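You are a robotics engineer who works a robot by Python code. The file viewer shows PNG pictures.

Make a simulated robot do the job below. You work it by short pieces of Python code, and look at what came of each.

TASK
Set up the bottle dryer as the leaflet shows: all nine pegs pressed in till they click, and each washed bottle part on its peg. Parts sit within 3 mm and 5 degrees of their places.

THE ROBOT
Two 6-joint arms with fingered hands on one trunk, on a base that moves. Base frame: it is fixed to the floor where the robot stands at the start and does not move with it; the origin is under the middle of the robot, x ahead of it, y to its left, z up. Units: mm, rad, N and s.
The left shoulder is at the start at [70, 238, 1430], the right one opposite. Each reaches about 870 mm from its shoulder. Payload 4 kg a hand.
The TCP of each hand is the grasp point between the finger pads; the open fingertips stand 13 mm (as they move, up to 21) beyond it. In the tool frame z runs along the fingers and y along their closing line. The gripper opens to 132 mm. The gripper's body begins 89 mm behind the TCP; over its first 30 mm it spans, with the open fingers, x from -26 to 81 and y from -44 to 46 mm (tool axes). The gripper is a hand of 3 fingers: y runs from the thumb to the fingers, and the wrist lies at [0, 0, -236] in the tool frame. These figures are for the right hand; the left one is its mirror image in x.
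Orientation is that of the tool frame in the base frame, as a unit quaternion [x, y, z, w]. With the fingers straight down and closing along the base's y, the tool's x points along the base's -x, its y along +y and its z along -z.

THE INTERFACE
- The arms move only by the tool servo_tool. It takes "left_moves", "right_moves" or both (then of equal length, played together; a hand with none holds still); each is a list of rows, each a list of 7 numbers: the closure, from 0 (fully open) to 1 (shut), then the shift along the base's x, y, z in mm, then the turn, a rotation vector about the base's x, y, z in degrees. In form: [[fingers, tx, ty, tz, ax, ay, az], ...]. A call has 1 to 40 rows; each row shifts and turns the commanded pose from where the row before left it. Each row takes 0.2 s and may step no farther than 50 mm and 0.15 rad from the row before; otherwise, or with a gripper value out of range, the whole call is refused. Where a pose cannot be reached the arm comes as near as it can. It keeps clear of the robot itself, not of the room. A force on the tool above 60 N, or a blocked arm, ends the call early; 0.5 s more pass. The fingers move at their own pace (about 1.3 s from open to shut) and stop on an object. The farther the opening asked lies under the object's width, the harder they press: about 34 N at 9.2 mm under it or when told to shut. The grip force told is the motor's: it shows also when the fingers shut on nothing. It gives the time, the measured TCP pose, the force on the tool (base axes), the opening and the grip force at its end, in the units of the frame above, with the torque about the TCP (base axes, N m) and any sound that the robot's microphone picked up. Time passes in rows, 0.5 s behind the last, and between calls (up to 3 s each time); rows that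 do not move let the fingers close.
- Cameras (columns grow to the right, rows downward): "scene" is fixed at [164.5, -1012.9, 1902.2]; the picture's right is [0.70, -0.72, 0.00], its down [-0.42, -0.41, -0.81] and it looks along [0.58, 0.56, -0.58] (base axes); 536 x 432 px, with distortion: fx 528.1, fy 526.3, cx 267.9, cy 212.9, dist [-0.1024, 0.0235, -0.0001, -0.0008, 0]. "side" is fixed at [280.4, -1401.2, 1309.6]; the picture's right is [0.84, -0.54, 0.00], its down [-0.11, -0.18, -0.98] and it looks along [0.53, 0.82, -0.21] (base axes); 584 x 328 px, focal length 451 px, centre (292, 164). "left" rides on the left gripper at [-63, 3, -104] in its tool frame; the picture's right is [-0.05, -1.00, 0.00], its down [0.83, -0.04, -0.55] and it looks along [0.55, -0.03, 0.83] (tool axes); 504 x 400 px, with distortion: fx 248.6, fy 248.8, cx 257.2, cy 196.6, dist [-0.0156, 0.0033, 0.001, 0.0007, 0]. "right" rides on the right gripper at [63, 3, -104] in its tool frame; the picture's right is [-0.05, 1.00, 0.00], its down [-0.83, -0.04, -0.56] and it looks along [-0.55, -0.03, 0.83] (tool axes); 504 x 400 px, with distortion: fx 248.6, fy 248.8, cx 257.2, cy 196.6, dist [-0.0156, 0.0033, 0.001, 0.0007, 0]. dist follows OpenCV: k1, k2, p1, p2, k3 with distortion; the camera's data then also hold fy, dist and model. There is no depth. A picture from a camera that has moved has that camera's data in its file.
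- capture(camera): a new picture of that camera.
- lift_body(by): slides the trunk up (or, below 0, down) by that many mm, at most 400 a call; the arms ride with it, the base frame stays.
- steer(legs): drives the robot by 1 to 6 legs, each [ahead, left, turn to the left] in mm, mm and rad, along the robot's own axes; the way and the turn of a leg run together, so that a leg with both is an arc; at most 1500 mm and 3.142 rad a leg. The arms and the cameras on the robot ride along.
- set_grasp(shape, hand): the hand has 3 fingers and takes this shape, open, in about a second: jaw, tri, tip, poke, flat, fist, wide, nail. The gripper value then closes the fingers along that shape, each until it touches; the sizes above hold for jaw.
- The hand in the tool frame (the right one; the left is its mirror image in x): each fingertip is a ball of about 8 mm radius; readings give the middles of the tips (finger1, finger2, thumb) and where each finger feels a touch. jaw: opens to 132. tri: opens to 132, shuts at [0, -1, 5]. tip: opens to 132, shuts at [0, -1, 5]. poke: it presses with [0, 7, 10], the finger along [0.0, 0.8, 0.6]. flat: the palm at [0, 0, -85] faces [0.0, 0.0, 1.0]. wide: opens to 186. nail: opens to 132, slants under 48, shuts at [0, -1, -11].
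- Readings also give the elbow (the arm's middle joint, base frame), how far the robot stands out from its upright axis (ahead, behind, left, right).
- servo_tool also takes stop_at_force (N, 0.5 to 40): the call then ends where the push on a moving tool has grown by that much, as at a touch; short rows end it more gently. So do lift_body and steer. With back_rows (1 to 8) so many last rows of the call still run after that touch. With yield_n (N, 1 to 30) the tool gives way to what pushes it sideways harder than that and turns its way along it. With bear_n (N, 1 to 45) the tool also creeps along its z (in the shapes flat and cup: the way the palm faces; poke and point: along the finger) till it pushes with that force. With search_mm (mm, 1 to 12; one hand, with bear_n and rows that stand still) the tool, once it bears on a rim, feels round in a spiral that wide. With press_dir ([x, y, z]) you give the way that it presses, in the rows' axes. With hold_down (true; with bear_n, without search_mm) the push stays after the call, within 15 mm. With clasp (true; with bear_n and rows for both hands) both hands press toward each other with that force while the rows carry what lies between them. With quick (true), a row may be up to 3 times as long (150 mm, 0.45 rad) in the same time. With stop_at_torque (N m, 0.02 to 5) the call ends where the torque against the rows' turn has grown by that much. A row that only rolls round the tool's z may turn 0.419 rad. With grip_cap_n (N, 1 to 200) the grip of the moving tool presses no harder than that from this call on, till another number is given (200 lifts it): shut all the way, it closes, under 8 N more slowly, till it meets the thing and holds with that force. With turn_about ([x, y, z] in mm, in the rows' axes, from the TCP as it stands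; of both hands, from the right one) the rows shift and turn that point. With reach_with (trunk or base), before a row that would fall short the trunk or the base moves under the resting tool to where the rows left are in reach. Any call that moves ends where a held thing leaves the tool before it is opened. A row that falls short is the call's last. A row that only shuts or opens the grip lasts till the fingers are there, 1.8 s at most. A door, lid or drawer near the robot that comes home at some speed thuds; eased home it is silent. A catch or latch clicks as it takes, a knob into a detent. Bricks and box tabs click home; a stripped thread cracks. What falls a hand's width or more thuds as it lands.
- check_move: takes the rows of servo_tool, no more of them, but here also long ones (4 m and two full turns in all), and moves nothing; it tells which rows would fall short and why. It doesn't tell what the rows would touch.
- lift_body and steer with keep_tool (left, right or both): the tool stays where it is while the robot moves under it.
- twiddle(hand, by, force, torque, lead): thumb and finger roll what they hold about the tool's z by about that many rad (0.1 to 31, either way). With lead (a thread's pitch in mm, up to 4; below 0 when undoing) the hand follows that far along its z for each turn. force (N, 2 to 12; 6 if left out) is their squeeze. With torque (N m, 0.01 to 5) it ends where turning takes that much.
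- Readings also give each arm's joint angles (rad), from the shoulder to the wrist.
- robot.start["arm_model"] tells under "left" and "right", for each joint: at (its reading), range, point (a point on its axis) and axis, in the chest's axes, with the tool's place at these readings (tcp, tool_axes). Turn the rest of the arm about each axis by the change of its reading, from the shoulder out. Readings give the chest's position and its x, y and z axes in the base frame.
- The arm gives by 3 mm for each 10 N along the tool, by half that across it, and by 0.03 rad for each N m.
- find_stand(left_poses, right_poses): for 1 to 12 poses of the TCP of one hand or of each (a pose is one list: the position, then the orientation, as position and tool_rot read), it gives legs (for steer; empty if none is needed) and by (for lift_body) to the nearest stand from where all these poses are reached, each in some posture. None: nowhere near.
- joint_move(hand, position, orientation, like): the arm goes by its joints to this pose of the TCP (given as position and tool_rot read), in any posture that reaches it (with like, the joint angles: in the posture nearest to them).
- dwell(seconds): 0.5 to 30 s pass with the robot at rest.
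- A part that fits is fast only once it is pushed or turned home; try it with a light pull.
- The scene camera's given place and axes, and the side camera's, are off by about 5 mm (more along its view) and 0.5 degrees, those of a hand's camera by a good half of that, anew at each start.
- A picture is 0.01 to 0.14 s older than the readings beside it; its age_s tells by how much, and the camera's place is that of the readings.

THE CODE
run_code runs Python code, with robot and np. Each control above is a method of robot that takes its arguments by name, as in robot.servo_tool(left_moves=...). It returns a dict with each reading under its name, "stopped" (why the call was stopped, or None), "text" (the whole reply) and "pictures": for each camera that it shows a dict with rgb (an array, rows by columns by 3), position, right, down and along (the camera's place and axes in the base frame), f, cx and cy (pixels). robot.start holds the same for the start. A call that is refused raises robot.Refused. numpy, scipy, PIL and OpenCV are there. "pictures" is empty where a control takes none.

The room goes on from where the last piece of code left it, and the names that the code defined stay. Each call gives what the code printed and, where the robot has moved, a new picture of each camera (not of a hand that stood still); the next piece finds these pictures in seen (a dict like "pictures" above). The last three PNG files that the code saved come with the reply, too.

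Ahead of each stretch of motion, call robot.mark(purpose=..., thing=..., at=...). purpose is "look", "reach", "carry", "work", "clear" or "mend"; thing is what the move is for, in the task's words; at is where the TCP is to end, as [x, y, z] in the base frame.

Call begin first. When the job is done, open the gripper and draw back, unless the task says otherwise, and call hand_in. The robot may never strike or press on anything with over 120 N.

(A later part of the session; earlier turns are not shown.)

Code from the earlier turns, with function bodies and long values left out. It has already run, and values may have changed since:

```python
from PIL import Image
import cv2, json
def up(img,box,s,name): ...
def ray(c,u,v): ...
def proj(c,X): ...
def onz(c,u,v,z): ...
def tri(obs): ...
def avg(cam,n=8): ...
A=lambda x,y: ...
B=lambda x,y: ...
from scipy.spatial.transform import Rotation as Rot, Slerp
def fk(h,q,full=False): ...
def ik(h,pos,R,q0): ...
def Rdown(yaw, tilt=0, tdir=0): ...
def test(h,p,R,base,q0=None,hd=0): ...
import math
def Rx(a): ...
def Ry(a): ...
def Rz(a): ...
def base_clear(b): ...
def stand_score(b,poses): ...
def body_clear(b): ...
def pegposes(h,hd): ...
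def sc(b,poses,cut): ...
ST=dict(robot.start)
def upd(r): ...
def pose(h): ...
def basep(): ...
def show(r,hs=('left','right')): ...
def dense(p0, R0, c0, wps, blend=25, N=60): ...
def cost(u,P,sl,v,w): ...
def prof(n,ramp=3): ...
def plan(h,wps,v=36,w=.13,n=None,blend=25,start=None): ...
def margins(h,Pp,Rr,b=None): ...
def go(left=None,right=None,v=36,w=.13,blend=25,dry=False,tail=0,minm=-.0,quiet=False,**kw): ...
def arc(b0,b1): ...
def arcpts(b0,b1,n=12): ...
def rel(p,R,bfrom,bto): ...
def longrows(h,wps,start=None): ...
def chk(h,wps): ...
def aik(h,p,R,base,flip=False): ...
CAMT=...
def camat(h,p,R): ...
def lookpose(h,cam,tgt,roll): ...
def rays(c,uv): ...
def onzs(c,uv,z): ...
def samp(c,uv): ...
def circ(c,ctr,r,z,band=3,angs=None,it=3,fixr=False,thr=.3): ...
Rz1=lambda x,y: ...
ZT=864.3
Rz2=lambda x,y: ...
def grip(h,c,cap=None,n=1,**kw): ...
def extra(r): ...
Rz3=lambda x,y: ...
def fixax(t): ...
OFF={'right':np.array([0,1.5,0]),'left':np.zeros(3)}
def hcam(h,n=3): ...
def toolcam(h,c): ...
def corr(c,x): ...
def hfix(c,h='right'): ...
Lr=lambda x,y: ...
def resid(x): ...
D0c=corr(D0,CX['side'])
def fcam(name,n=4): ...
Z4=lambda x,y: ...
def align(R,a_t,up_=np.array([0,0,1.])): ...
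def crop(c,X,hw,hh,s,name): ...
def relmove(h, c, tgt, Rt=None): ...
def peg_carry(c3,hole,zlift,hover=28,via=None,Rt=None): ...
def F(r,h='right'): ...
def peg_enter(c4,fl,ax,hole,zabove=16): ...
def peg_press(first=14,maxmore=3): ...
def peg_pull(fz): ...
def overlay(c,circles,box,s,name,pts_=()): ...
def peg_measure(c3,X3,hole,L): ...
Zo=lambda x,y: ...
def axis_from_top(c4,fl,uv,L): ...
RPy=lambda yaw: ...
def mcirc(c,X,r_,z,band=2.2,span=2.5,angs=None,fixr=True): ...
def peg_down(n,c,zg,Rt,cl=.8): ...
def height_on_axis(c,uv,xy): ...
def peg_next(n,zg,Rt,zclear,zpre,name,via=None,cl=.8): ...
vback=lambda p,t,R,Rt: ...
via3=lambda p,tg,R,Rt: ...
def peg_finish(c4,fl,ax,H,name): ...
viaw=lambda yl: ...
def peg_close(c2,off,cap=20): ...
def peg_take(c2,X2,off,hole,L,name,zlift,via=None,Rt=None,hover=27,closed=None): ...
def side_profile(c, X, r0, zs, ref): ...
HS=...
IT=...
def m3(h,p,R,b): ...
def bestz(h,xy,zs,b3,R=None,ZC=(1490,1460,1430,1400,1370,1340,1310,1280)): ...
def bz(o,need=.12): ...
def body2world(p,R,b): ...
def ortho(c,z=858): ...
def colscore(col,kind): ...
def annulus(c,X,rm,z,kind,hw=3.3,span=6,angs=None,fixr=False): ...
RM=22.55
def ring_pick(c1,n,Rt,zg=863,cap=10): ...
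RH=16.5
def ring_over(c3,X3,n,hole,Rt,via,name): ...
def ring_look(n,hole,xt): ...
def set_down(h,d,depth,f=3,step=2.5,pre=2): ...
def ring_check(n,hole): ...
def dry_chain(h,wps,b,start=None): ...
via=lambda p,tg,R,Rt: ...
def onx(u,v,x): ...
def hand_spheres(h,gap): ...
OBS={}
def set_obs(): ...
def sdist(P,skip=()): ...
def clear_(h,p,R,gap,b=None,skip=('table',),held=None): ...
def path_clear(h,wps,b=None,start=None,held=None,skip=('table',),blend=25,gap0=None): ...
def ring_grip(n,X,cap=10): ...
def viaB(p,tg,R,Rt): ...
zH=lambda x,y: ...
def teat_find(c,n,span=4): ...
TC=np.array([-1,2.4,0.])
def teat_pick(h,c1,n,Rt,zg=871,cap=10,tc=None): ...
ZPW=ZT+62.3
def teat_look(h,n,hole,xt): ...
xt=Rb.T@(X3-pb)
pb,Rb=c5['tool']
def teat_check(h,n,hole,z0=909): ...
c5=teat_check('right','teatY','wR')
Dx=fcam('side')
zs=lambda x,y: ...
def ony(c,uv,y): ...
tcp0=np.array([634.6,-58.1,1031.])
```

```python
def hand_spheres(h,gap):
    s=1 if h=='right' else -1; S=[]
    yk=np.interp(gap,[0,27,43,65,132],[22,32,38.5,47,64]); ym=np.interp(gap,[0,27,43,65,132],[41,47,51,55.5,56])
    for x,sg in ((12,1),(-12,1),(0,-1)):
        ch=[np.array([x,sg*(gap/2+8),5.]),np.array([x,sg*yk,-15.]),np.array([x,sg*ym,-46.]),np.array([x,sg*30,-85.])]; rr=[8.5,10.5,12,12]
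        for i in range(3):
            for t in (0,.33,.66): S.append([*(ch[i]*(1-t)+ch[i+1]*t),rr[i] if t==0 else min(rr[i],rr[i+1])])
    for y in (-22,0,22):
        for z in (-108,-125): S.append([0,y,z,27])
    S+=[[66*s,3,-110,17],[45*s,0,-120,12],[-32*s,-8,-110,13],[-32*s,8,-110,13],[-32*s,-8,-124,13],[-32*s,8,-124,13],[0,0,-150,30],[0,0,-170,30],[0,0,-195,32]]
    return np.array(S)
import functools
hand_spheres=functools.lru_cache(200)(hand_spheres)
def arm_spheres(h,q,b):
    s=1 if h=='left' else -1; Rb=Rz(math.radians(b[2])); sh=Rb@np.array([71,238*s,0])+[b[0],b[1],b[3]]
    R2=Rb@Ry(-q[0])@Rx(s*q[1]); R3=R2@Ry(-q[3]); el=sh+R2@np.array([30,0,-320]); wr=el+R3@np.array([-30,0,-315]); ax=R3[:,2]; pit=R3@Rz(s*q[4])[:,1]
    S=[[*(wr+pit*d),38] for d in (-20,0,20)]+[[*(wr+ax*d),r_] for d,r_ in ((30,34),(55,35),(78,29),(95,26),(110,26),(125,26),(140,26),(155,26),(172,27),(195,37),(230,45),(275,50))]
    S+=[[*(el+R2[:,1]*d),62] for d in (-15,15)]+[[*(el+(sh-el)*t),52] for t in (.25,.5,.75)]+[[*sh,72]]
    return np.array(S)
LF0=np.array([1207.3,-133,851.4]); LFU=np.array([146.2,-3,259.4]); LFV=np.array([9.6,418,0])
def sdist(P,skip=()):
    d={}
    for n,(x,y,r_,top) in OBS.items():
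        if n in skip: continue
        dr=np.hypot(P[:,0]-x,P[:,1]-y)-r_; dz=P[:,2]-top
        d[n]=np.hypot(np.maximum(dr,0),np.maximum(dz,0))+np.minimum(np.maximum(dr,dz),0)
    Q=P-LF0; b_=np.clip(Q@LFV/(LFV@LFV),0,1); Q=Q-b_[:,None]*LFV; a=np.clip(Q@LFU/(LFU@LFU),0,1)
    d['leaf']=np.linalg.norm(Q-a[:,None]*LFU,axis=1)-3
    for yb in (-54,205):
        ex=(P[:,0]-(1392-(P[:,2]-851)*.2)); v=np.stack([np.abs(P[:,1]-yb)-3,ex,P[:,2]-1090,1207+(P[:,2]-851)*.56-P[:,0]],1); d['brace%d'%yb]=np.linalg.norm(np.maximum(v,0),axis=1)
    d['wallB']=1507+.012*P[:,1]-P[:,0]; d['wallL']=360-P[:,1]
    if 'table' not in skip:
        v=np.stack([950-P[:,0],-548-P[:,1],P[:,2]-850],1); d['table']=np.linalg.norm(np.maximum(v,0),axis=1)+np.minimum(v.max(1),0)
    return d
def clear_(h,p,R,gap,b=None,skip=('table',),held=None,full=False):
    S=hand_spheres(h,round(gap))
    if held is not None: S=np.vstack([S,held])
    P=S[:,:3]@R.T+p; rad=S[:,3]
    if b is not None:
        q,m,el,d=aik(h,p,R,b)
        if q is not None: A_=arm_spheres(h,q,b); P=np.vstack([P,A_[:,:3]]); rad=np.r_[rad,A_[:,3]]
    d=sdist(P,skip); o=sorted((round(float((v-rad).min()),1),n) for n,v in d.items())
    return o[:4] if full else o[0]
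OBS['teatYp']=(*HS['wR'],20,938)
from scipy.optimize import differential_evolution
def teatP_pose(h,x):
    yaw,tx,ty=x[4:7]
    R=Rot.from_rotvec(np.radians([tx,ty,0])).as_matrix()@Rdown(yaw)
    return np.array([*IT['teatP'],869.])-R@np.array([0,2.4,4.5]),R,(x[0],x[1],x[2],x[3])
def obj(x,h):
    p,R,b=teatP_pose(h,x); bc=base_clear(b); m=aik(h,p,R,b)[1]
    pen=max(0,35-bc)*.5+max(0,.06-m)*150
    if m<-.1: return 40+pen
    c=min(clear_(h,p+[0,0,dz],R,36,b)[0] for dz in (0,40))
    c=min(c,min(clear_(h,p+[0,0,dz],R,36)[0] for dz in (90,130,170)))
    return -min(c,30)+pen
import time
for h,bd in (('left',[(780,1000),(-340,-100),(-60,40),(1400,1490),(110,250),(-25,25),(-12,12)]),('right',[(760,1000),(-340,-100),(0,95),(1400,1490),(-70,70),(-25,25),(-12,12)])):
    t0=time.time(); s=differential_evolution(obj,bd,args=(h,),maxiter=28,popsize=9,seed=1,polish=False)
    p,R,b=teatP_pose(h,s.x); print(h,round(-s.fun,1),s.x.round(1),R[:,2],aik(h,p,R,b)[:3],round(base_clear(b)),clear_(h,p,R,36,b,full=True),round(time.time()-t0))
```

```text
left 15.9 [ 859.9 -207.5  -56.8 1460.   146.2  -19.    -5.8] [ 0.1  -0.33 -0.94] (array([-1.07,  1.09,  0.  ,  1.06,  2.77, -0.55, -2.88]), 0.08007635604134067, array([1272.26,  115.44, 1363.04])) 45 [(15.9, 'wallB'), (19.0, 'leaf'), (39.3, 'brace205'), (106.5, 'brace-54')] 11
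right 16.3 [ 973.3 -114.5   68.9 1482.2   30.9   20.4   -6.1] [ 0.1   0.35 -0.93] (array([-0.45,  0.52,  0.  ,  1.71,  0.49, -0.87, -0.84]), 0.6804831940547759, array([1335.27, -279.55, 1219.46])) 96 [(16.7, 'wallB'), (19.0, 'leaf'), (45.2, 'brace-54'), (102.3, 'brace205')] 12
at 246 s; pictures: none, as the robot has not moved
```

```python
def col_clear(b):
    Q=Rz(math.radians(b[2]))[:2,:2]; C=np.array([[x,y] for x in (-70,-155,-240) for y in (-125,0,125)])@Q.T+np.array(b[:2])
    v=np.stack([950-C[:,0],-548-C[:,1]],1); return float((np.linalg.norm(np.maximum(v,0),axis=1)+np.minimum(v.max(1),0)).min())
def obj(x,h,wt):
    p,R,b=teatP_pose(h,x); bc=base_clear(b); m=aik(h,p,R,b)[1]
    pen=max(0,40-bc)*.5+max(0,.12-m)*100+max(0,35-col_clear(b))*.5+wt*math.hypot(x[5],x[6])
    if m<-.1: return 40+pen
    c=min(clear_(h,p+[0,0,dz],R,36,b)[0] for dz in (0,40))
    c=min(c,min(clear_(h,p+[0,0,dz],R,36)[0] for dz in (90,130,170)))
    return -min(c,30)+pen
for h,bd in (('left',[(780,1000),(-340,-60),(-45,40),(1400,1490),(110,250),(-25,25),(-12,12)]),('right',[(760,1000),(-340,-60),(-10,80),(1400,1490),(-70,70),(-25,25),(-12,12)])):
  for seed,wt in ((1,.05),(2,.3)):
    s=differential_evolution(obj,bd,args=(h,wt),maxiter=40,popsize=9,seed=seed,polish=False)
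    p,R,b=teatP_pose(h,s.x); print(h,round(-s.fun,1),s.x.round(1),R[:,2],aik(h,p,R,b)[:3],round(base_clear(b)),round(col_clear(b)),clear_(h,p,R,36,b,full=True))
```

```text
left 13.9 [ 865.4 -198.4  -42.1 1431.9  145.1    9.2   -4.4] [ 0.08  0.16 -0.98] (array([-0.6 ,  1.12,  0.  ,  1.53,  0.94, -1.  , -1.37]), 0.23349873266680632, array([1229.99,  180.37, 1299.15])) 40 53 [(14.5, 'wallB'), (16.0, 'leaf'), (78.2, 'brace-54'), (90.8, 'brace205')]
left 11.4 [ 864.6 -194.2  -42.5 1470.1  202.9    0.2   -2.9] [ 0.05  0.   -1.  ] (array([-0.53,  1.01,  0.  ,  1.34,  1.11, -0.89, -0.65]), 0.3426665998250724, array([1215.43,  174.15, 1307.59])) 43 53 [(12.3, 'wallB'), (17.4, 'leaf'), (81.7, 'brace205'), (89.2, 'brace-54')]
right 12.5 [ 857.3 -168.8   49.2 1490.    30.    -1.8   -3.9] [ 0.07 -0.03 -1.  ] (array([ 0.69,  0.06,  0.  ,  0.47, -0.03, -1.14, -1.26]), 0.11936535768111228, array([1246.84, -112.42, 1262.4 ])) 50 44 [(12.8, 'leaf'), (13.6, 'wallB'), (68.4, 'brace-54'), (83.8, 'brace205')]
right 11.6 [ 861.7 -195.6   50.2 1479.9   29.8    0.5   -3.7] [ 0.07  0.01 -1.  ] (array([ 0.69,  0.06,  0.  ,  0.5 ,  0.  , -1.14, -1.25]), 0.14880256416640425, array([1249.28, -130.65, 1253.2 ])) 66 37 [(12.7, 'leaf'), (12.9, 'wallB'), (58.4, 'brace-54'), (85.7, 'brace205')]
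at 246 s; pictures: none, as the robot has not moved
```

```python
def lm(h,b,pts_,R): return min(m3(h,p_,R,b) for p_ in pts_)
resC=[]
for hd in range(-55,-19,5):
  for x in range(600,740,15):
    for y in range(-460,-290,15):
      b=(x,y,hd,1489)
      if base_clear(b)<40: continue
      R=Rdown(180+hd+20)
      resC.append((round(lm('left',b,[(*HS['wM'],928),(*HS['wM'],975)],R),2),round(lm('left',b,[(*HS['wL'],928),(*HS['wL'],975)],R),2),b))
print(sorted([r_ for r_ in resC],key=lambda r_:-min(r_[0],r_[1]))[:8])
resM=[]
for hd in range(-35,21,5):
  for x in range(640,860,15):
    for y in range(-360,-220,15):
      for zc in (1489,1440):
        b=(x,y,hd,zc)
        if base_clear(b)<40: continue
        m=lm('left',b,[(*IT['teatB'],871),(*IT['teatB'],1000)],Rdown(180))
        if m>.15: resM.append((round(m,2),b))
best=[]
for m,b in resM:
    for m1,m2,c in resC:
        if m1>.2: best.append((round(math.hypot(b[0]-c[0],b[1]-c[1])+5*abs(b[2]-c[2])+2*abs(b[3]-c[3])),m,b,m1,c))
best.sort(); 
for x in best[:6]: print(x)
```

```text
[(0.34, 0.34, (600, -430, -40, 1489)), (0.36, 0.32, (600, -400, -45, 1489)), (0.32, 0.32, (600, -385, -45, 1489)), (0.32, 0.37, (600, -460, -35, 1489)), (0.32, 0.34, (615, -460, -35, 1489)), (0.34, 0.31, (615, -430, -40, 1489)), (0.33, 0.31, (630, -460, -35, 1489)), (0.34, 0.3, (600, -355, -50, 1489))]
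(202, 0.16, (670, -315, -15, 1489), 0.22, (660, -340, -50, 1489))
(203, 0.15, (655, -300, -15, 1489), 0.21, (600, -355, -40, 1489))
(203, 0.16, (670, -315, -15, 1489), 0.22, (615, -370, -40, 1489))
(206, 0.15, (655, -300, -15, 1489), 0.22, (615, -370, -40, 1489))
(206, 0.16, (670, -315, -15, 1489), 0.21, (600, -355, -40, 1489))
(206, 0.16, (670, -315, -15, 1489), 0.23, (630, -385, -40, 1489))
at 246 s; pictures: none, as the robot has not moved
```

```python
def drive_clear(b0,b1,hands,n=14,skip=()):
    out=[]
    for t in arcpts(b0,b1,n):
        bb=(*t,b0[3]); o=[(base_clear(bb),'base'),(col_clear(bb),'col')]
        for h,(p,R,gap,held) in hands.items():
            p2,R2=rel(p,R,b0,bb); c=clear_(h,p2,R2,gap,bb,skip,held); o.append((c[0],h+':'+c[1]))
        out.append(o)
    return [min(o[k] for o in out) for k in range(len(out[0]))]
SM=(688,-302,-15,1489); SC=(640,-360,-47,1489)
print(lm('left',SM,[(*IT['teatB'],871),(*IT['teatB'],1000)],Rdown(180)),base_clear(SM),[lm('left',SC,[(*HS[k],928),(*HS[k],975)],Rdown(150)) for k in ('wM','wL')],base_clear(SC))
b=basep(); p,R=pose('right')
pR,RR=body2world((330,-270,-485),Rdown(-20),b); pL,RL=body2world((340,300,-465),Rdown(175),b)
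wr=[((*p[:2],962),R,.7),((p[0]-3,p[1]+60,985),R,.6),(pR,RR,.45)]; wl=[(pL,RL,.7)]
print(path_clear('right',wr,skip=('table','teatYp','wR')),path_clear('left',wl))
a=go(left=wl,right=wr,dry=True,blend=15)
print([(round(x[0]),x[1]) for x in drive_clear(b,SM,{'left':(pL,RL,40,None),'right':(pR,RR,72,None)})])
```

```text
0.08091150784764811 54.03395596676802 [0.2853849733163121, 0.2404356506161469] 73.94127283875349
clear 34.9 (wM at [1014. -437.  974.]), margin 0.14 clear 293.4 (wallL at [542.  -4. 999.]), margin 0.12
left rows 9 min margin 0.120 at 6 q end [-0.22  0.36  0.    2.14  0.37 -1.88 -1.46] elbow [ 312. -230. 1190.]
right rows 9 min margin 0.142 at 9 q end [-0.25  0.18  0.    2.13  0.18 -1.87 -1.12] elbow [ 870. -555. 1177.]
every row is in reach
left fingertips at the last pose, as now bent (base frame): [[558.0, -38.0, 1019.0], [572.0, -18.0, 1019.0], [441.0, 55.0, 1019.0]]
right fingertips at the last pose, as now bent (base frame): [[972.0, -260.0, 1000.0], [990.0, -244.0, 1000.0], [1018.0, -295.0, 1001.0]]
[(54, 'base'), (273, 'col'), (40, 'left:botY'), (52, 'right:teatYp')]
at 246 s; pictures: scene, side
```

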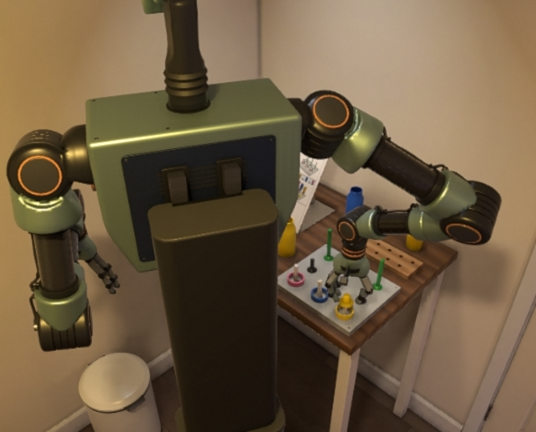

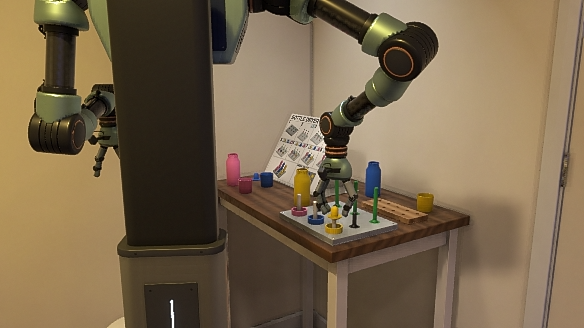

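```python
for SM in [(700,-290,-10,1489),(715,-290,-10,1489),(715,-285,-7,1489)]: print(SM,[round(m3('left',(*IT['teatB'],z),Rdown(180),SM),2) for z in (871,930,1010)],round(base_clear(SM)))
SM=(715,-288,-9,1489)
dc=drive_clear(b,SM,{'left':(pL,RL,40,None),'right':(pR,RR,72,None)}); print([(round(x[0]),x[1]) for x in dc])
assert min(dc)[0]>25
r=go(left=wl,right=wr,blend=15)
robot.mark(purpose="reach",thing="blue teat",at=[1159,244,871])
r=upd(robot.steer(legs=[arc(basep(),SM)])); show(r)
cl=hcam('left')
Dx=fcam('side'); zD=crop(Dx,pose('left')[0]+[0,0,50],30,35,10,'a.png')
```

```text
(700, -290, -10, 1489) [0.49, 0.48, 0.22] 54
(715, -290, -10, 1489) [0.57, 0.44, 0.14] 45
(715, -285, -7, 1489) [0.56, 0.53, 0.3] 45
[(45, 'base'), (273, 'col'), (71, 'left:botY'), (52, 'right:teatYp')]
left rows 9 min margin 0.120 at 6 q end [-0.22  0.36  0.    2.14  0.37 -1.88 -1.46] elbow [ 312. -230. 1190.]
right rows 9 min margin 0.142 at 9 q end [-0.25  0.18  0.    2.13  0.18 -1.87 -1.12] elbow [ 870. -555. 1177.]
t 249.4 stopped: None base [ 601.8 -430.8   61.1 1488.5]
  left [ 503.    13.3 1023.7] z [0.005, -0.004, -1.0] x [0.558, 0.83, -0.001] F [0.5, 0.6, -0.3] M [0.02, 0.01, 0.01] gap 39.7 grip 0.1
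     q [-0.211, 0.361, 0.0, 2.131, 0.377, -1.885, -1.459] tips [[-12.3, 28.3, 5.1], [11.4, 27.0, 5.5], [-0.4, -27.6, 4.0]]
  right [ 999.2 -272.1 1004.8] z [0.0, 0.0, -1.0] x [-0.752, -0.659, -0.0] F [-0.8, -0.6, -0.4] M [-0.01, 0.0, 0.0] gap 72.0 grip 0.0
     q [-0.25, 0.192, 0.0, 2.129, 0.192, -1.869, -1.119] tips [[11.8, 44.1, 5.0], [-11.8, 43.5, 4.4], [0.3, -45.4, 4.0]]
  + left joints allow a turn about the tool's z of [1.396, -4.363]
  + right joints allow a turn about the tool's z of [4.014, -1.745]
t 252.9 stopped: None base [ 717.4 -290.2   -8.8 1489.6]
  left [1101.5  -43.3 1024. ] z [-0.004, -0.003, -1.0] x [0.97, -0.244, -0.003] F [0.4, -0.6, 0.2] M [-0.01, 0.0, -0.04] gap 39.7 grip 0.1
     q [-0.213, 0.361, 0.0, 2.133, 0.377, -1.885, -1.459] tips [[-12.3, 28.3, 5.1], [11.4, 27.0, 5.5], [-0.4, -27.6, 4.0]]
  right [1002.  -607.2 1004.5] z [-0.002, -0.001, -1.0] x [-0.877, 0.48, 0.001] F [1.2, 0.1, -0.3] M [-0.01, -0.02, -0.03] gap 72.0 grip 0.0
     q [-0.251, 0.194, 0.0, 2.131, 0.195, -1.869, -1.117] tips [[11.8, 44.1, 5.0], [-11.8, 43.5, 4.4], [0.3, -45.4, 4.0]]
at 253 s; pictures: scene, right, left, side, a.png
```

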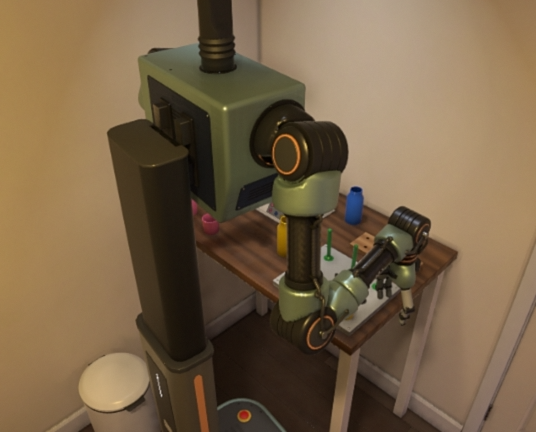

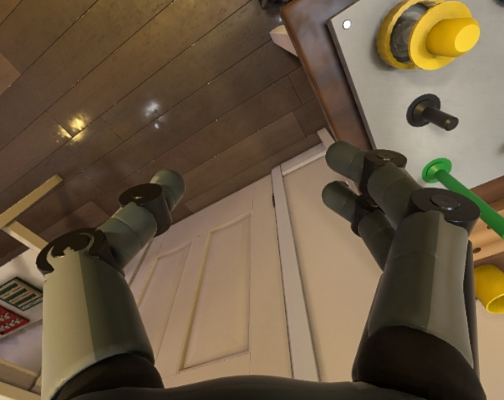

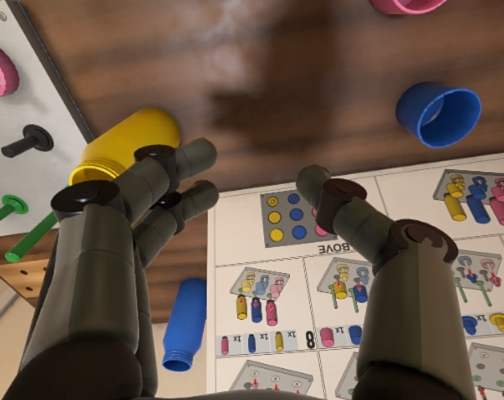

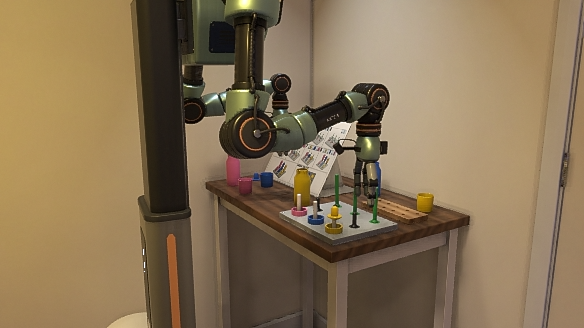

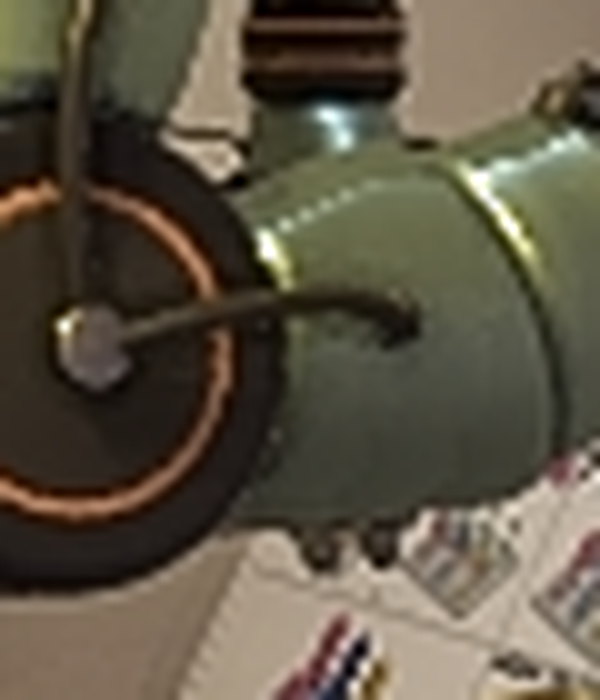

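```python
CAMT['left']=dict(p=np.array([-63.1,3.6,-103.9]),right=np.array([-.0516,-.9987,-.0008]),down=None,along=np.array([.5537,-.0293,.8322])); fixax(CAMT['left'])
p,R=pose('left'); Rt=Rdown(180)
w=[((1135,120,1015),Rt,.7),((1159,240,990),Rt,.7),((*IT['teatB'],925),Rt,.7)]
print(path_clear('left',w,skip=('table','teatB')))
r=go(left=w,v=38,blend=35)
c1=hcam('left',4)
def tipover(h,c,name):
    tc=toolcam(h,c); im=cv2.resize(c['rgb'],None,fx=6,fy=6,interpolation=cv2.INTER_CUBIC)
    for t in np.array(ST[h+'_fingertips']):
        d=t-tc['position']; d/=np.linalg.norm(d); e1=np.cross(d,[0,1,0]); e1/=np.linalg.norm(e1); e2=np.cross(d,e1)
        a=np.radians(np.arange(0,360,10))
        for u,v in proj(tc,t+8*(np.cos(a)[:,None]*e1+np.sin(a)[:,None]*e2)): cv2.circle(im,(int((u+.5)*6),int((v+.5)*6)),1,(255,0,0),-1)
    Image.fromarray(im[100*6:230*6,160*6:360*6]).save(name)
tipover('left',c1,'a.png')
for z in (848,851.5,855): print(z,mcirc(c1,(*IT['teatB'],z),20,z,band=2.5,span=4,fixr=False))
```

```text
clear 52.8 (wallL at [1159.  245.  925.]), margin 0.13
left rows 12 min margin 0.129 at 0 q end [-0.08  0.87  0.    1.17  0.93 -1.24 -1.74] elbow [ 875.  173. 1280.]
t 256.4 stopped: None base [ 717.3 -290.2   -8.8 1487.8]
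  left [1159.4  244.2  922.9] z [0.004, 0.002, -1.0] x [1.0, -0.002, 0.004] F [-0.6, -1.2, -0.3] M [-0.03, 0.01, 0.01] gap 39.8 grip 0.0
     q [-0.098, 0.869, 0.0, 1.201, 0.93, -1.237, -1.712] tips [[-12.3, 28.3, 5.1], [11.4, 27.0, 5.5], [-0.4, -27.6, 4.0]]
  + left joints allow a turn about the tool's z of [1.222, -4.712]
848 (array([1155.87,  246.34,  848.  ]), np.float64(20.318897996710767), 0.09413647597186525)
851.5 (array([1154.69,  246.24,  851.5 ]), np.float64(19.922855086432243), 0.09722107879198383)
855 (array([1153.51,  246.13,  855.  ]), np.float64(19.527556431901196), 0.09220334190007584)
at 256 s; pictures: scene, left, side, a.png
```

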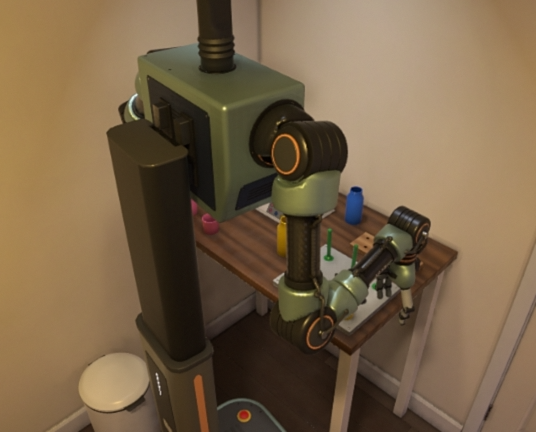

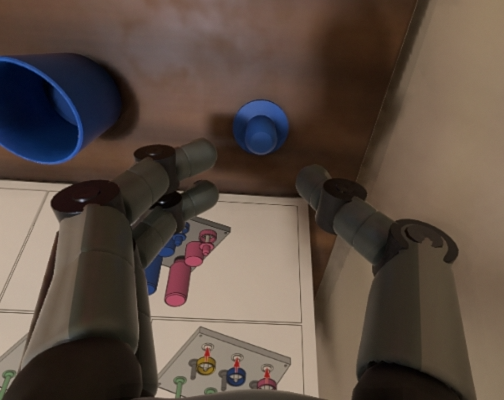

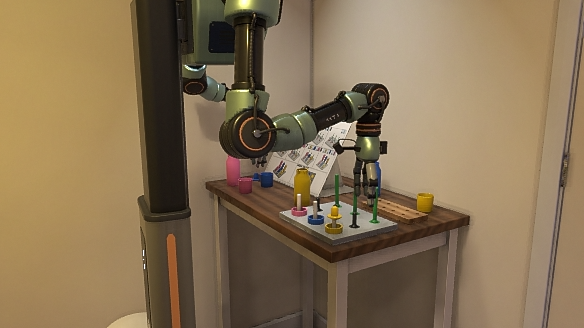

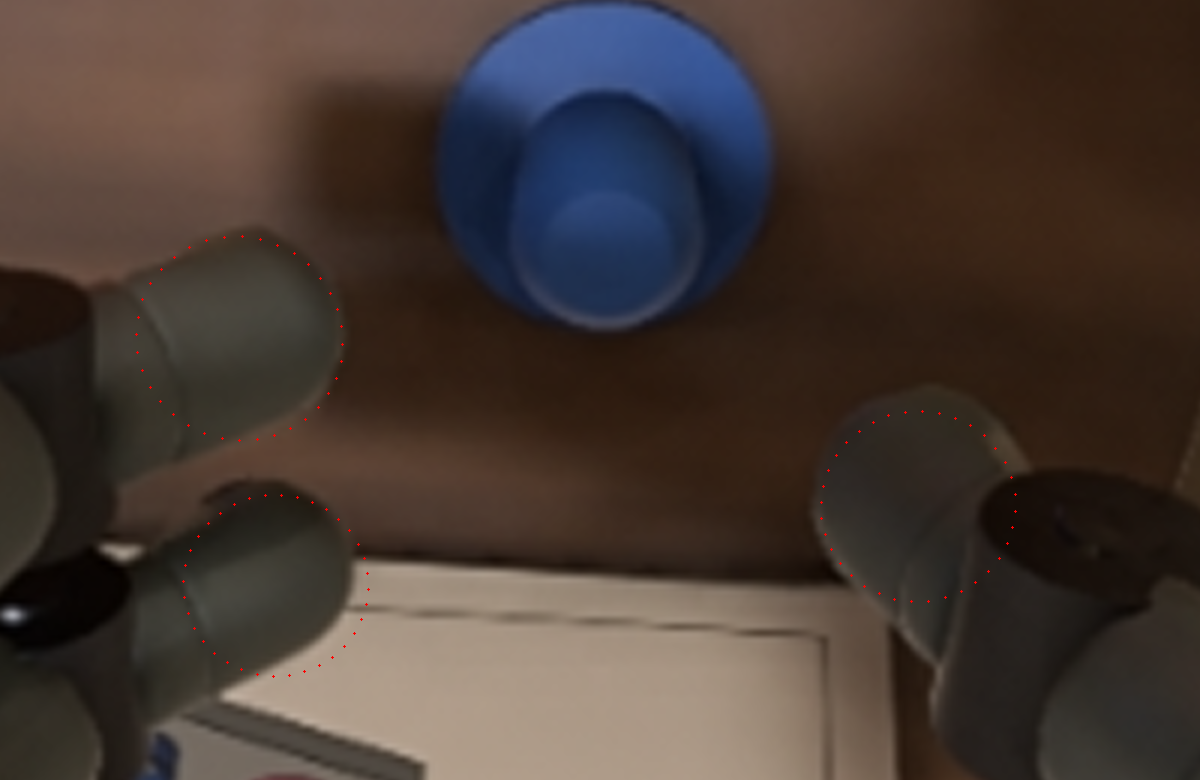

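```python
OFF['left']=np.array([0,-.7,0]); c1=hcam('left'); IT['teatB']=(1155,246)
TCL=np.array([.7,2.4,0])
r,c3,X3=teat_pick('left',c1,'teatB',Rdown(180),tc=TCL)
```

```text
teat [1154.97  247.11  851.5 ] 0.09
[1153.4  247.9  872.2] F [0.6, -0.2, -0.1] None None
in tool [0.58 1.47 4.5 ] 0.08
gap 13.8 grip 7.6 tips [[-12.3, 12.6, 4.6], [12.8, 12.7, 4.9], [0.1, -16.1, 3.3]] touch [[-7.9, 7.1, 4.9], [7.5, 7.8, 5.1], [0.5, -9.6, 4.3]] F [-0.16  0.02  0.04] None None
held [1153.65  247.86  851.5 ] 0.51 in tool [ 0.16  0.11 20.57] [1153.53  248.05  872.07]
at 260 s; pictures: scene, left, side, a.png
```

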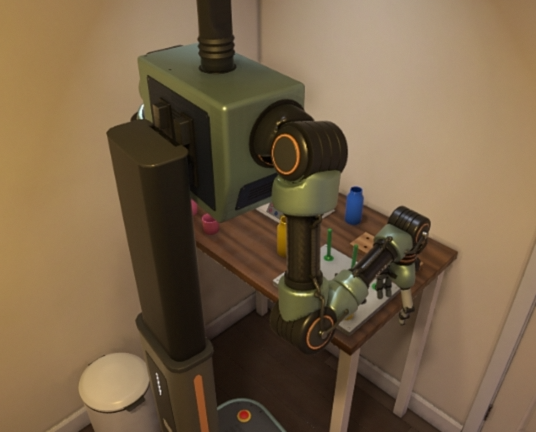

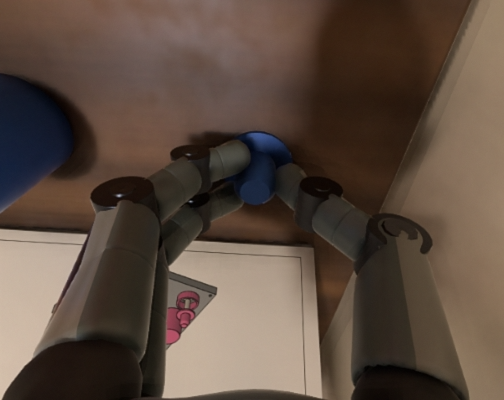

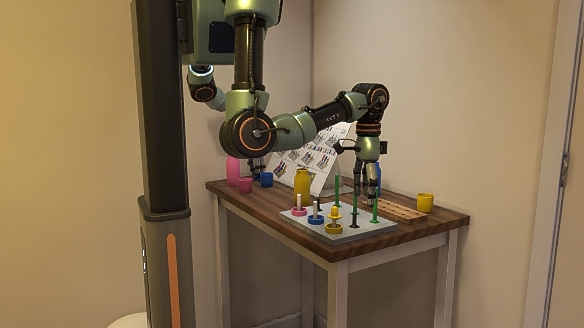

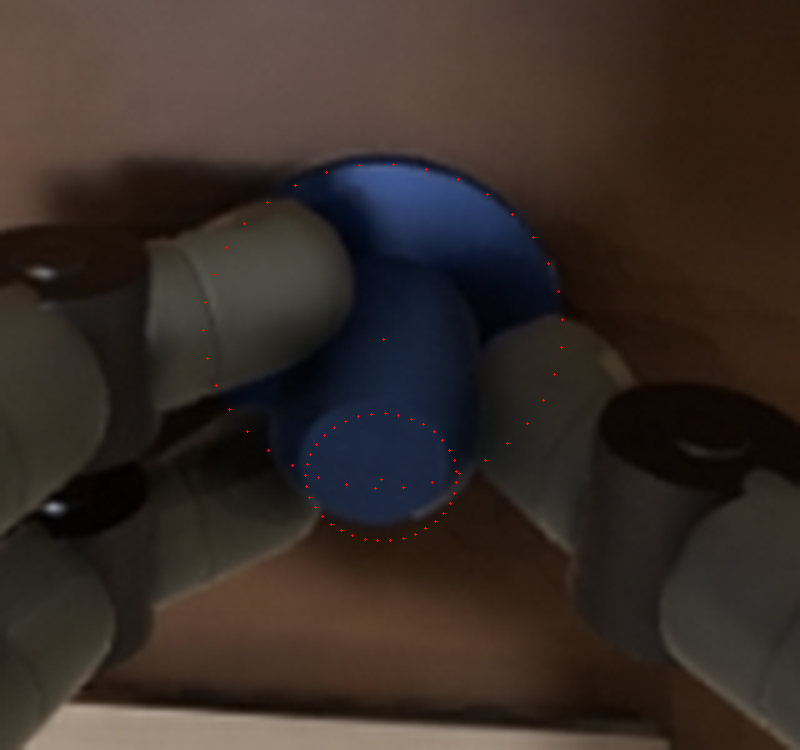

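```python
OBS.pop('teatB'); b=basep(); SC=(638,-362,-47,b[3])
pb,Rb=c3['tool']; xt=Rb.T@(X3-pb); p,R=pose('left'); heldT=np.array([[0,2,12,15],[0,2,21,20]])
RtC=Rdown(150); pc,Rc=rel((1030,-372,1003),RtC,SC,b)
w=[((*p[:2],930),R,1),((1135,130,985),R,1),(pc,Rc,1)]
print(pc,path_clear('left',w,held=heldT,gap0=13,blend=40))
dc=drive_clear(b,SC,{'left':(pc,Rc,13,heldT),'right':(*pose('right'),72,None)}); print([(round(x[0]),x[1]) for x in dc])
assert min(dc)[0]>15
robot.mark(purpose="carry",thing="blue teat",at=[1018,-379,930])
r=go(left=w,v=38,blend=40)
r=upd(robot.steer(legs=[arc(basep(),SC)])); show(r,['left'])
def teat_over(h,hole,xt,Rt,n):
    tg=np.array([*HS[hole],ZPW+3.5+8])-Rt@xt
    r=go(**{h:[(tg+[0,0,14],Rt,1),(tg,Rt,1)]},v=22,blend=10)
    return teat_look(h,n,hole,xt)
p,R=pose('left'); RtC=Rz(math.atan2((R@Rb.T)[1,0],(R@Rb.T)[0,0]))@Rb
c4,X4,Hc=teat_over('left','wM',xt,RtC,'teatB')
```

```text
[1031.64  -55.67 1003.  ] clear 13.6 (botP at [1154.  248.  872.]), margin 0.22
[(42, 'base'), (267, 'col'), (17, 'left:botY'), (89, 'right:teatYp')]
left rows 13 min margin 0.219 at 13 q end [-0.45  0.3   0.    2.26  0.28 -1.79 -1.08] elbow [ 734.   44. 1199.]
t 263.6 stopped: None base [ 717.3 -290.1   -8.8 1488.5]
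  left [1033.   -56.  1004.1] z [0.004, 0.002, -1.0] x [0.989, 0.148, 0.004] F [-0.7, -0.7, 0.2] M [0.0, -0.02, 0.0] gap 12.7 grip 10.2
     q [-0.443, 0.279, 0.0, 2.265, 0.255, -1.796, -1.086] tips [[-12.3, 12.6, 4.6], [12.8, 12.7, 4.9], [-0.2, -16.2, 3.5]]
  + left_touch [[-8.7, 6.6, 4.6], [7.9, 8.9, 5.4], [-0.1, -9.1, 4.2]]
  + left joints allow a turn about the tool's z of [1.92, -4.014]
t 266.0 stopped: None base [ 637.5 -357.4  -46.8 1487.7]
  left [1030.7 -371.1 1003.3] z [0.002, -0.001, -1.0] x [0.87, -0.493, 0.002] F [0.4, 1.6, -0.1] M [-0.01, -0.02, 0.0] gap 12.7 grip 9.2
     q [-0.445, 0.281, 0.0, 2.265, 0.257, -1.794, -1.086] tips [[-12.3, 12.6, 4.6], [12.8, 12.7, 4.9], [-0.2, -16.2, 3.5]]
  + left_touch [[-7.8, 7.0, 5.4], [7.8, 9.5, 5.2], [-0.1, -8.7, 4.0]]
left rows 5 min margin 0.206 at 0 q end [-0.45  0.14  0.    2.14  0.14 -1.68 -1.19] elbow [ 817. -134. 1189.]
t 267.4 stopped: None base [ 637.3 -357.5  -46.8 1488.5]
  left [1017.  -377.8  957.6] z [0.001, 0.002, -1.0] x [0.871, -0.491, -0.001] F [-0.4, 0.4, 0.1] M [0.0, -0.02, 0.04] gap 12.2 grip 7.4
     q [-0.459, 0.15, 0.0, 2.143, 0.134, -1.677, -1.185] tips [[-12.2, 11.6, 4.8], [12.8, 12.7, 4.9], [-0.2, -16.2, 3.5]]
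  + left_touch [[-8.2, 7.1, 4.9], [7.8, 7.5, 4.7], [-0.4, -10.0, 4.5]]
  + left joints allow a turn about the tool's z of [1.745, -4.189]
teat [1016.28 -377.14  937.52] 0.09 slip [-1.1  0.2  0. ] flange [1015.46 -375.74  865.3 ] 0.09 ring [1016.2  -375.36  880.8 ] 0.58 [('kL', [-0.0, 4.4]), ('gR', [-1.7, 1.5]), ('gL', [0.3, 3.0])]
at 267 s; pictures: scene, right, left, side, a.png
```

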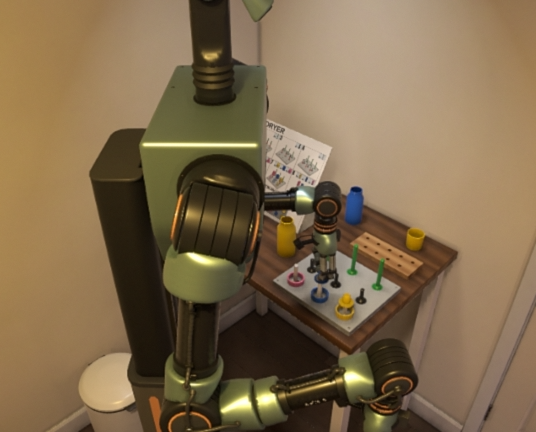

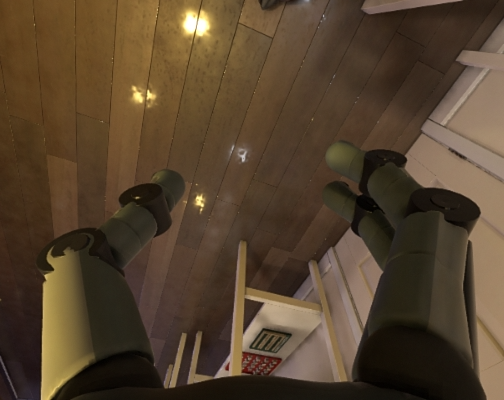

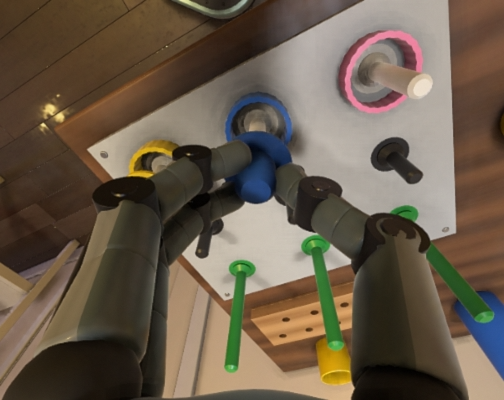

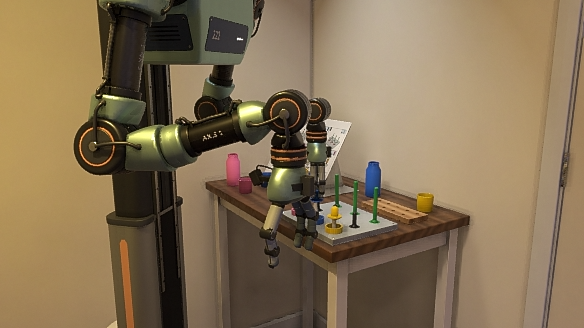

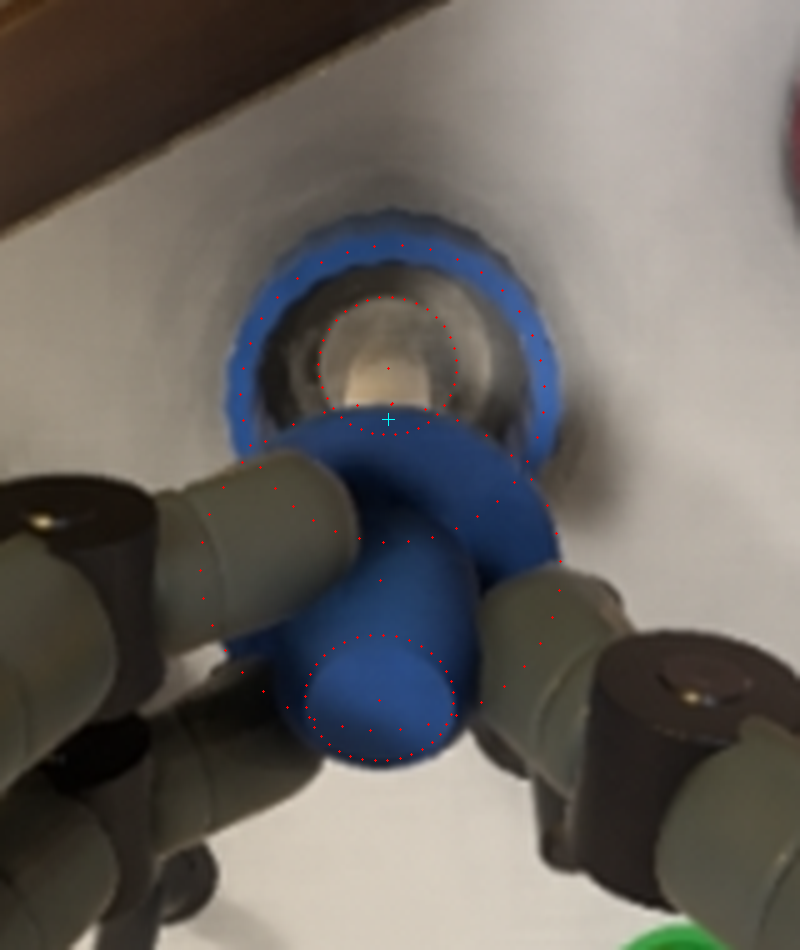

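```python
import inspect
print(basep(), pose('left'), pose('right'))
print(OBS)
```

```text
(637.3, -357.5, -46.753356082675175, 1488.5) (array([1017. , -377.8,  957.6]), array([[ 0.87, -0.49,  0.  ],
       [-0.49, -0.87,  0.  ],
       [-0.  , -0.  , -1.  ]])) (array([ 665.1, -786. , 1004.5]), array([[-0.39,  0.92, -0.  ],
       [ 0.92,  0.39, -0.  ],
       [-0.  , -0.  , -1.  ]]))
{'botY': (1117, -165, 26, 973), 'botB': (1394.5, -211.8, 26, 973), 'botP': (1040, 218, 26, 973), 'capY': (1419, -438, 26, 903), 'capB': (1138, 120, 26, 903), 'capP': (1023, 81, 26, 903), 'wR': (1016.5, -468.3, 6, 930), 'wM': (1017.8, -378.8, 6, 930), 'wL': (1019.5, -289.0, 6, 930), 'kR': (1088.6, -469.4, 6, 908), 'kM': (1089.6, -380.2, 6, 908), 'kL': (1090.8, -290.3, 6, 908), 'gR': (1164.3, -471.0, 6, 972), 'gM': (1165.7, -381.0, 6, 972), 'gL': (1167.2, -290.8, 6, 972), 'teatYp': (1016.5, -468.3, 20, 938)}
at 267 s; pictures: none, as the robot has not moved
```

```python
robot.mark(purpose='carry',thing='blue teat',at=[1016.2,-376.4,929])
r=set_down('left',[-.8,1.4],42,f=2.5,step=4,pre=3)
```

```text
down 25.3 [1014.3 -377.   932.3] F [-0.4, -0.6, 0.8] [[-8.1, 7.6, 5.5], [8.3, 7.8, 5.3], [-0.4, -9.9, 4.0]] stopped in row 9 (left hand):  None
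at 270 s; pictures: scene, left, side
```

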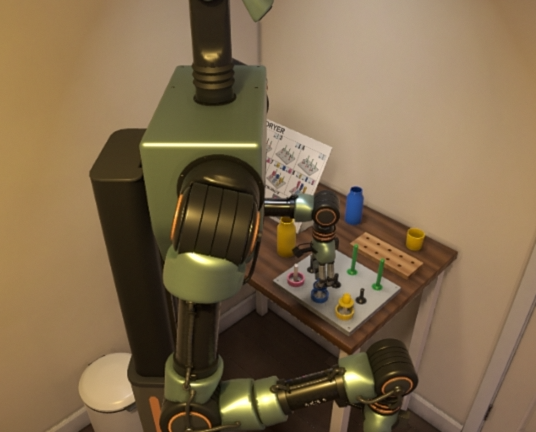

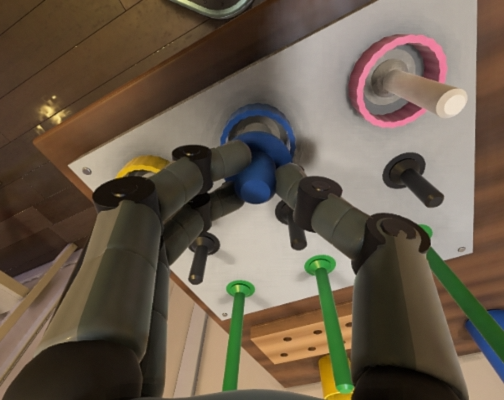

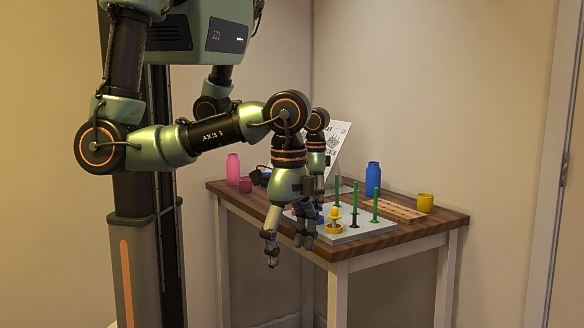

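```python
print(r['stopped'])
c4,X4,Hc=teat_look('left','teatB','wM',xt)
print(xt, pose('left'))
```

```text
stopped in row 9 (left hand): the force on the tool changed by as much as was asked; the commanded pose now lies on the row's line, as far along as the tool got
teat [1014.62 -376.39  911.71] 0.07 slip [-1.01  0.26  0.  ] flange [1015.65 -376.37  865.3 ] 0.17 ring [1015.77 -376.06  880.8 ] 0.45 [('kR', [-2.2, 0.1]), ('kL', [0.5, 4.1]), ('gR', [-1.1, 0.2]), ('gM', [0.1, 1.3])]
[ 0.16  0.11 20.57] (array([1014.3, -377. ,  932.3]), array([[ 0.87, -0.49,  0.  ],
       [-0.49, -0.87,  0.  ],
       [-0.  , -0.  , -1.  ]]))
at 270 s; pictures: a.png
```

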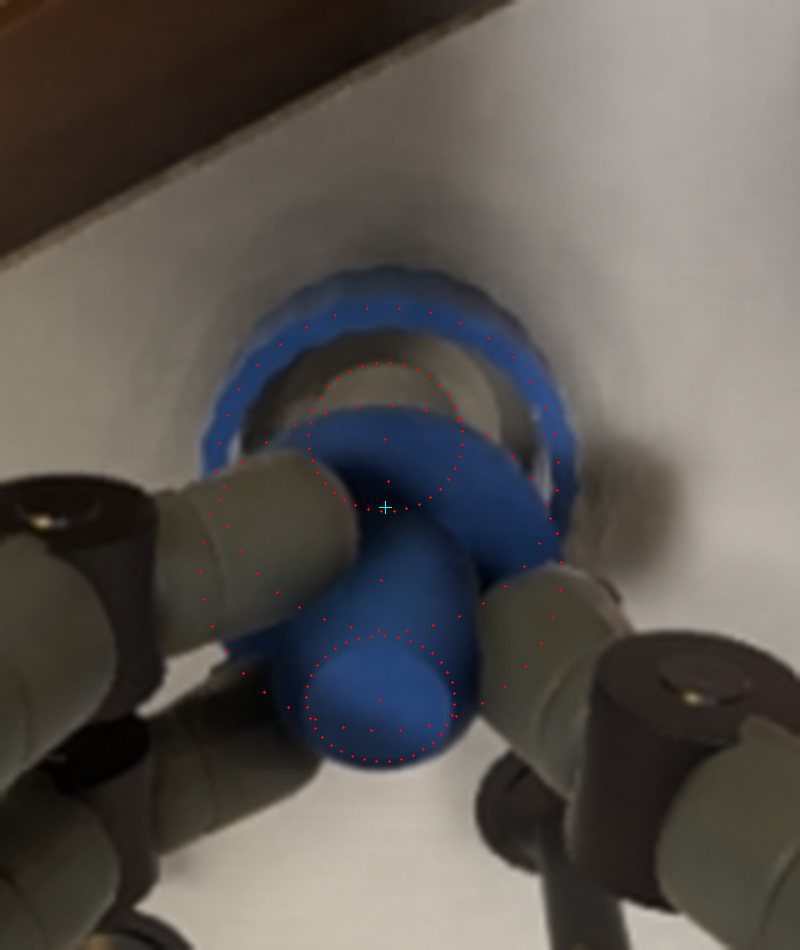

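```python
robot.mark(purpose='clear',thing='blue teat',at=[1014.3,-377,970])
r=grip('left',.7)
print(r['left_finger_gap'],r.get('heard'),r['left_ft_force'])
c=teat_check('left','teatB','wM')
```

```text
37.8 None [0.1, 0.3, -0.5]
906 [1017.57 -376.36  906.  ] 20.89 0.16
909 [1016.2  -375.69  909.  ] 20.4 0.15
912 [1014.92 -375.04  912.  ] 19.91 0.12
flange [1015.81 -375.45  909.  ] top [1017.14 -376.8   934.  ] 7.25 0.08 ring [1016.75 -375.42  880.8 ]
at 271 s; pictures: scene, left, side, a.png
```

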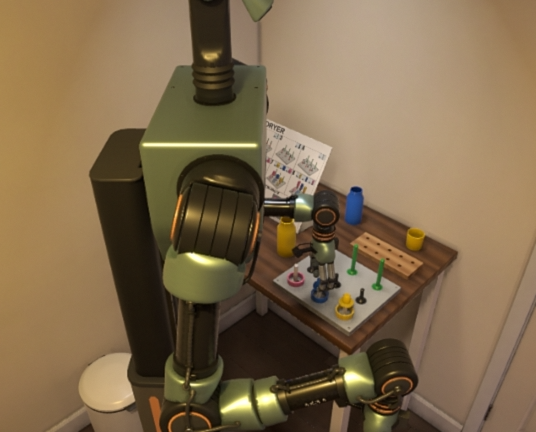

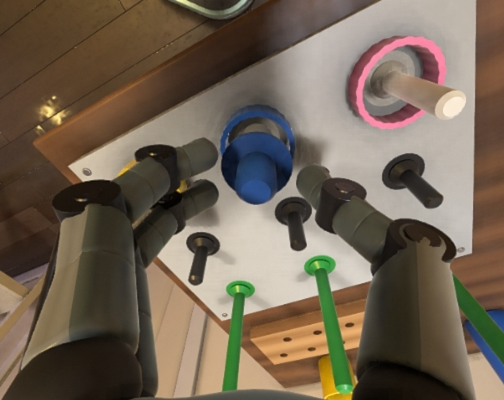

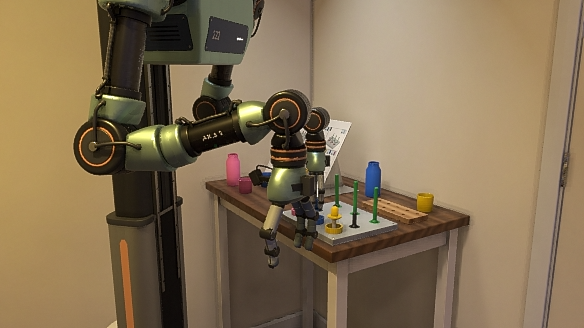

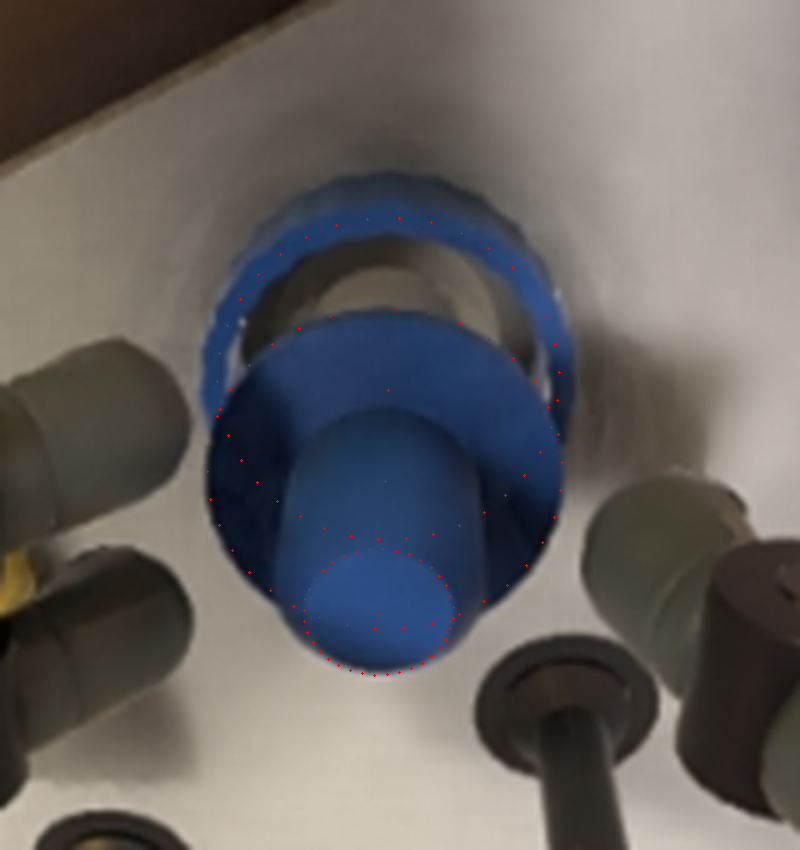

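```python
OBS['teatBp']=(*HS['wM'],20,938)
print(IT, TCL, TC)
```

```text
{'ringY': (1008, -108), 'ringP': (1129, -4), 'ringB': (1306, -191.5), 'teatY': (1406, -338), 'teatB': (1155, 246), 'capY': (1419, -438), 'capB': (1138, 120), 'capP': (1023, 81), 'botY': (1117, -165), 'botB': (1394.5, -211.8), 'botP': (1040, 218), 'teatP': (1456.5, 79)} [0.7 2.4 0. ] [-1.   2.4  0. ]
at 271 s; pictures: none, as the robot has not moved
```

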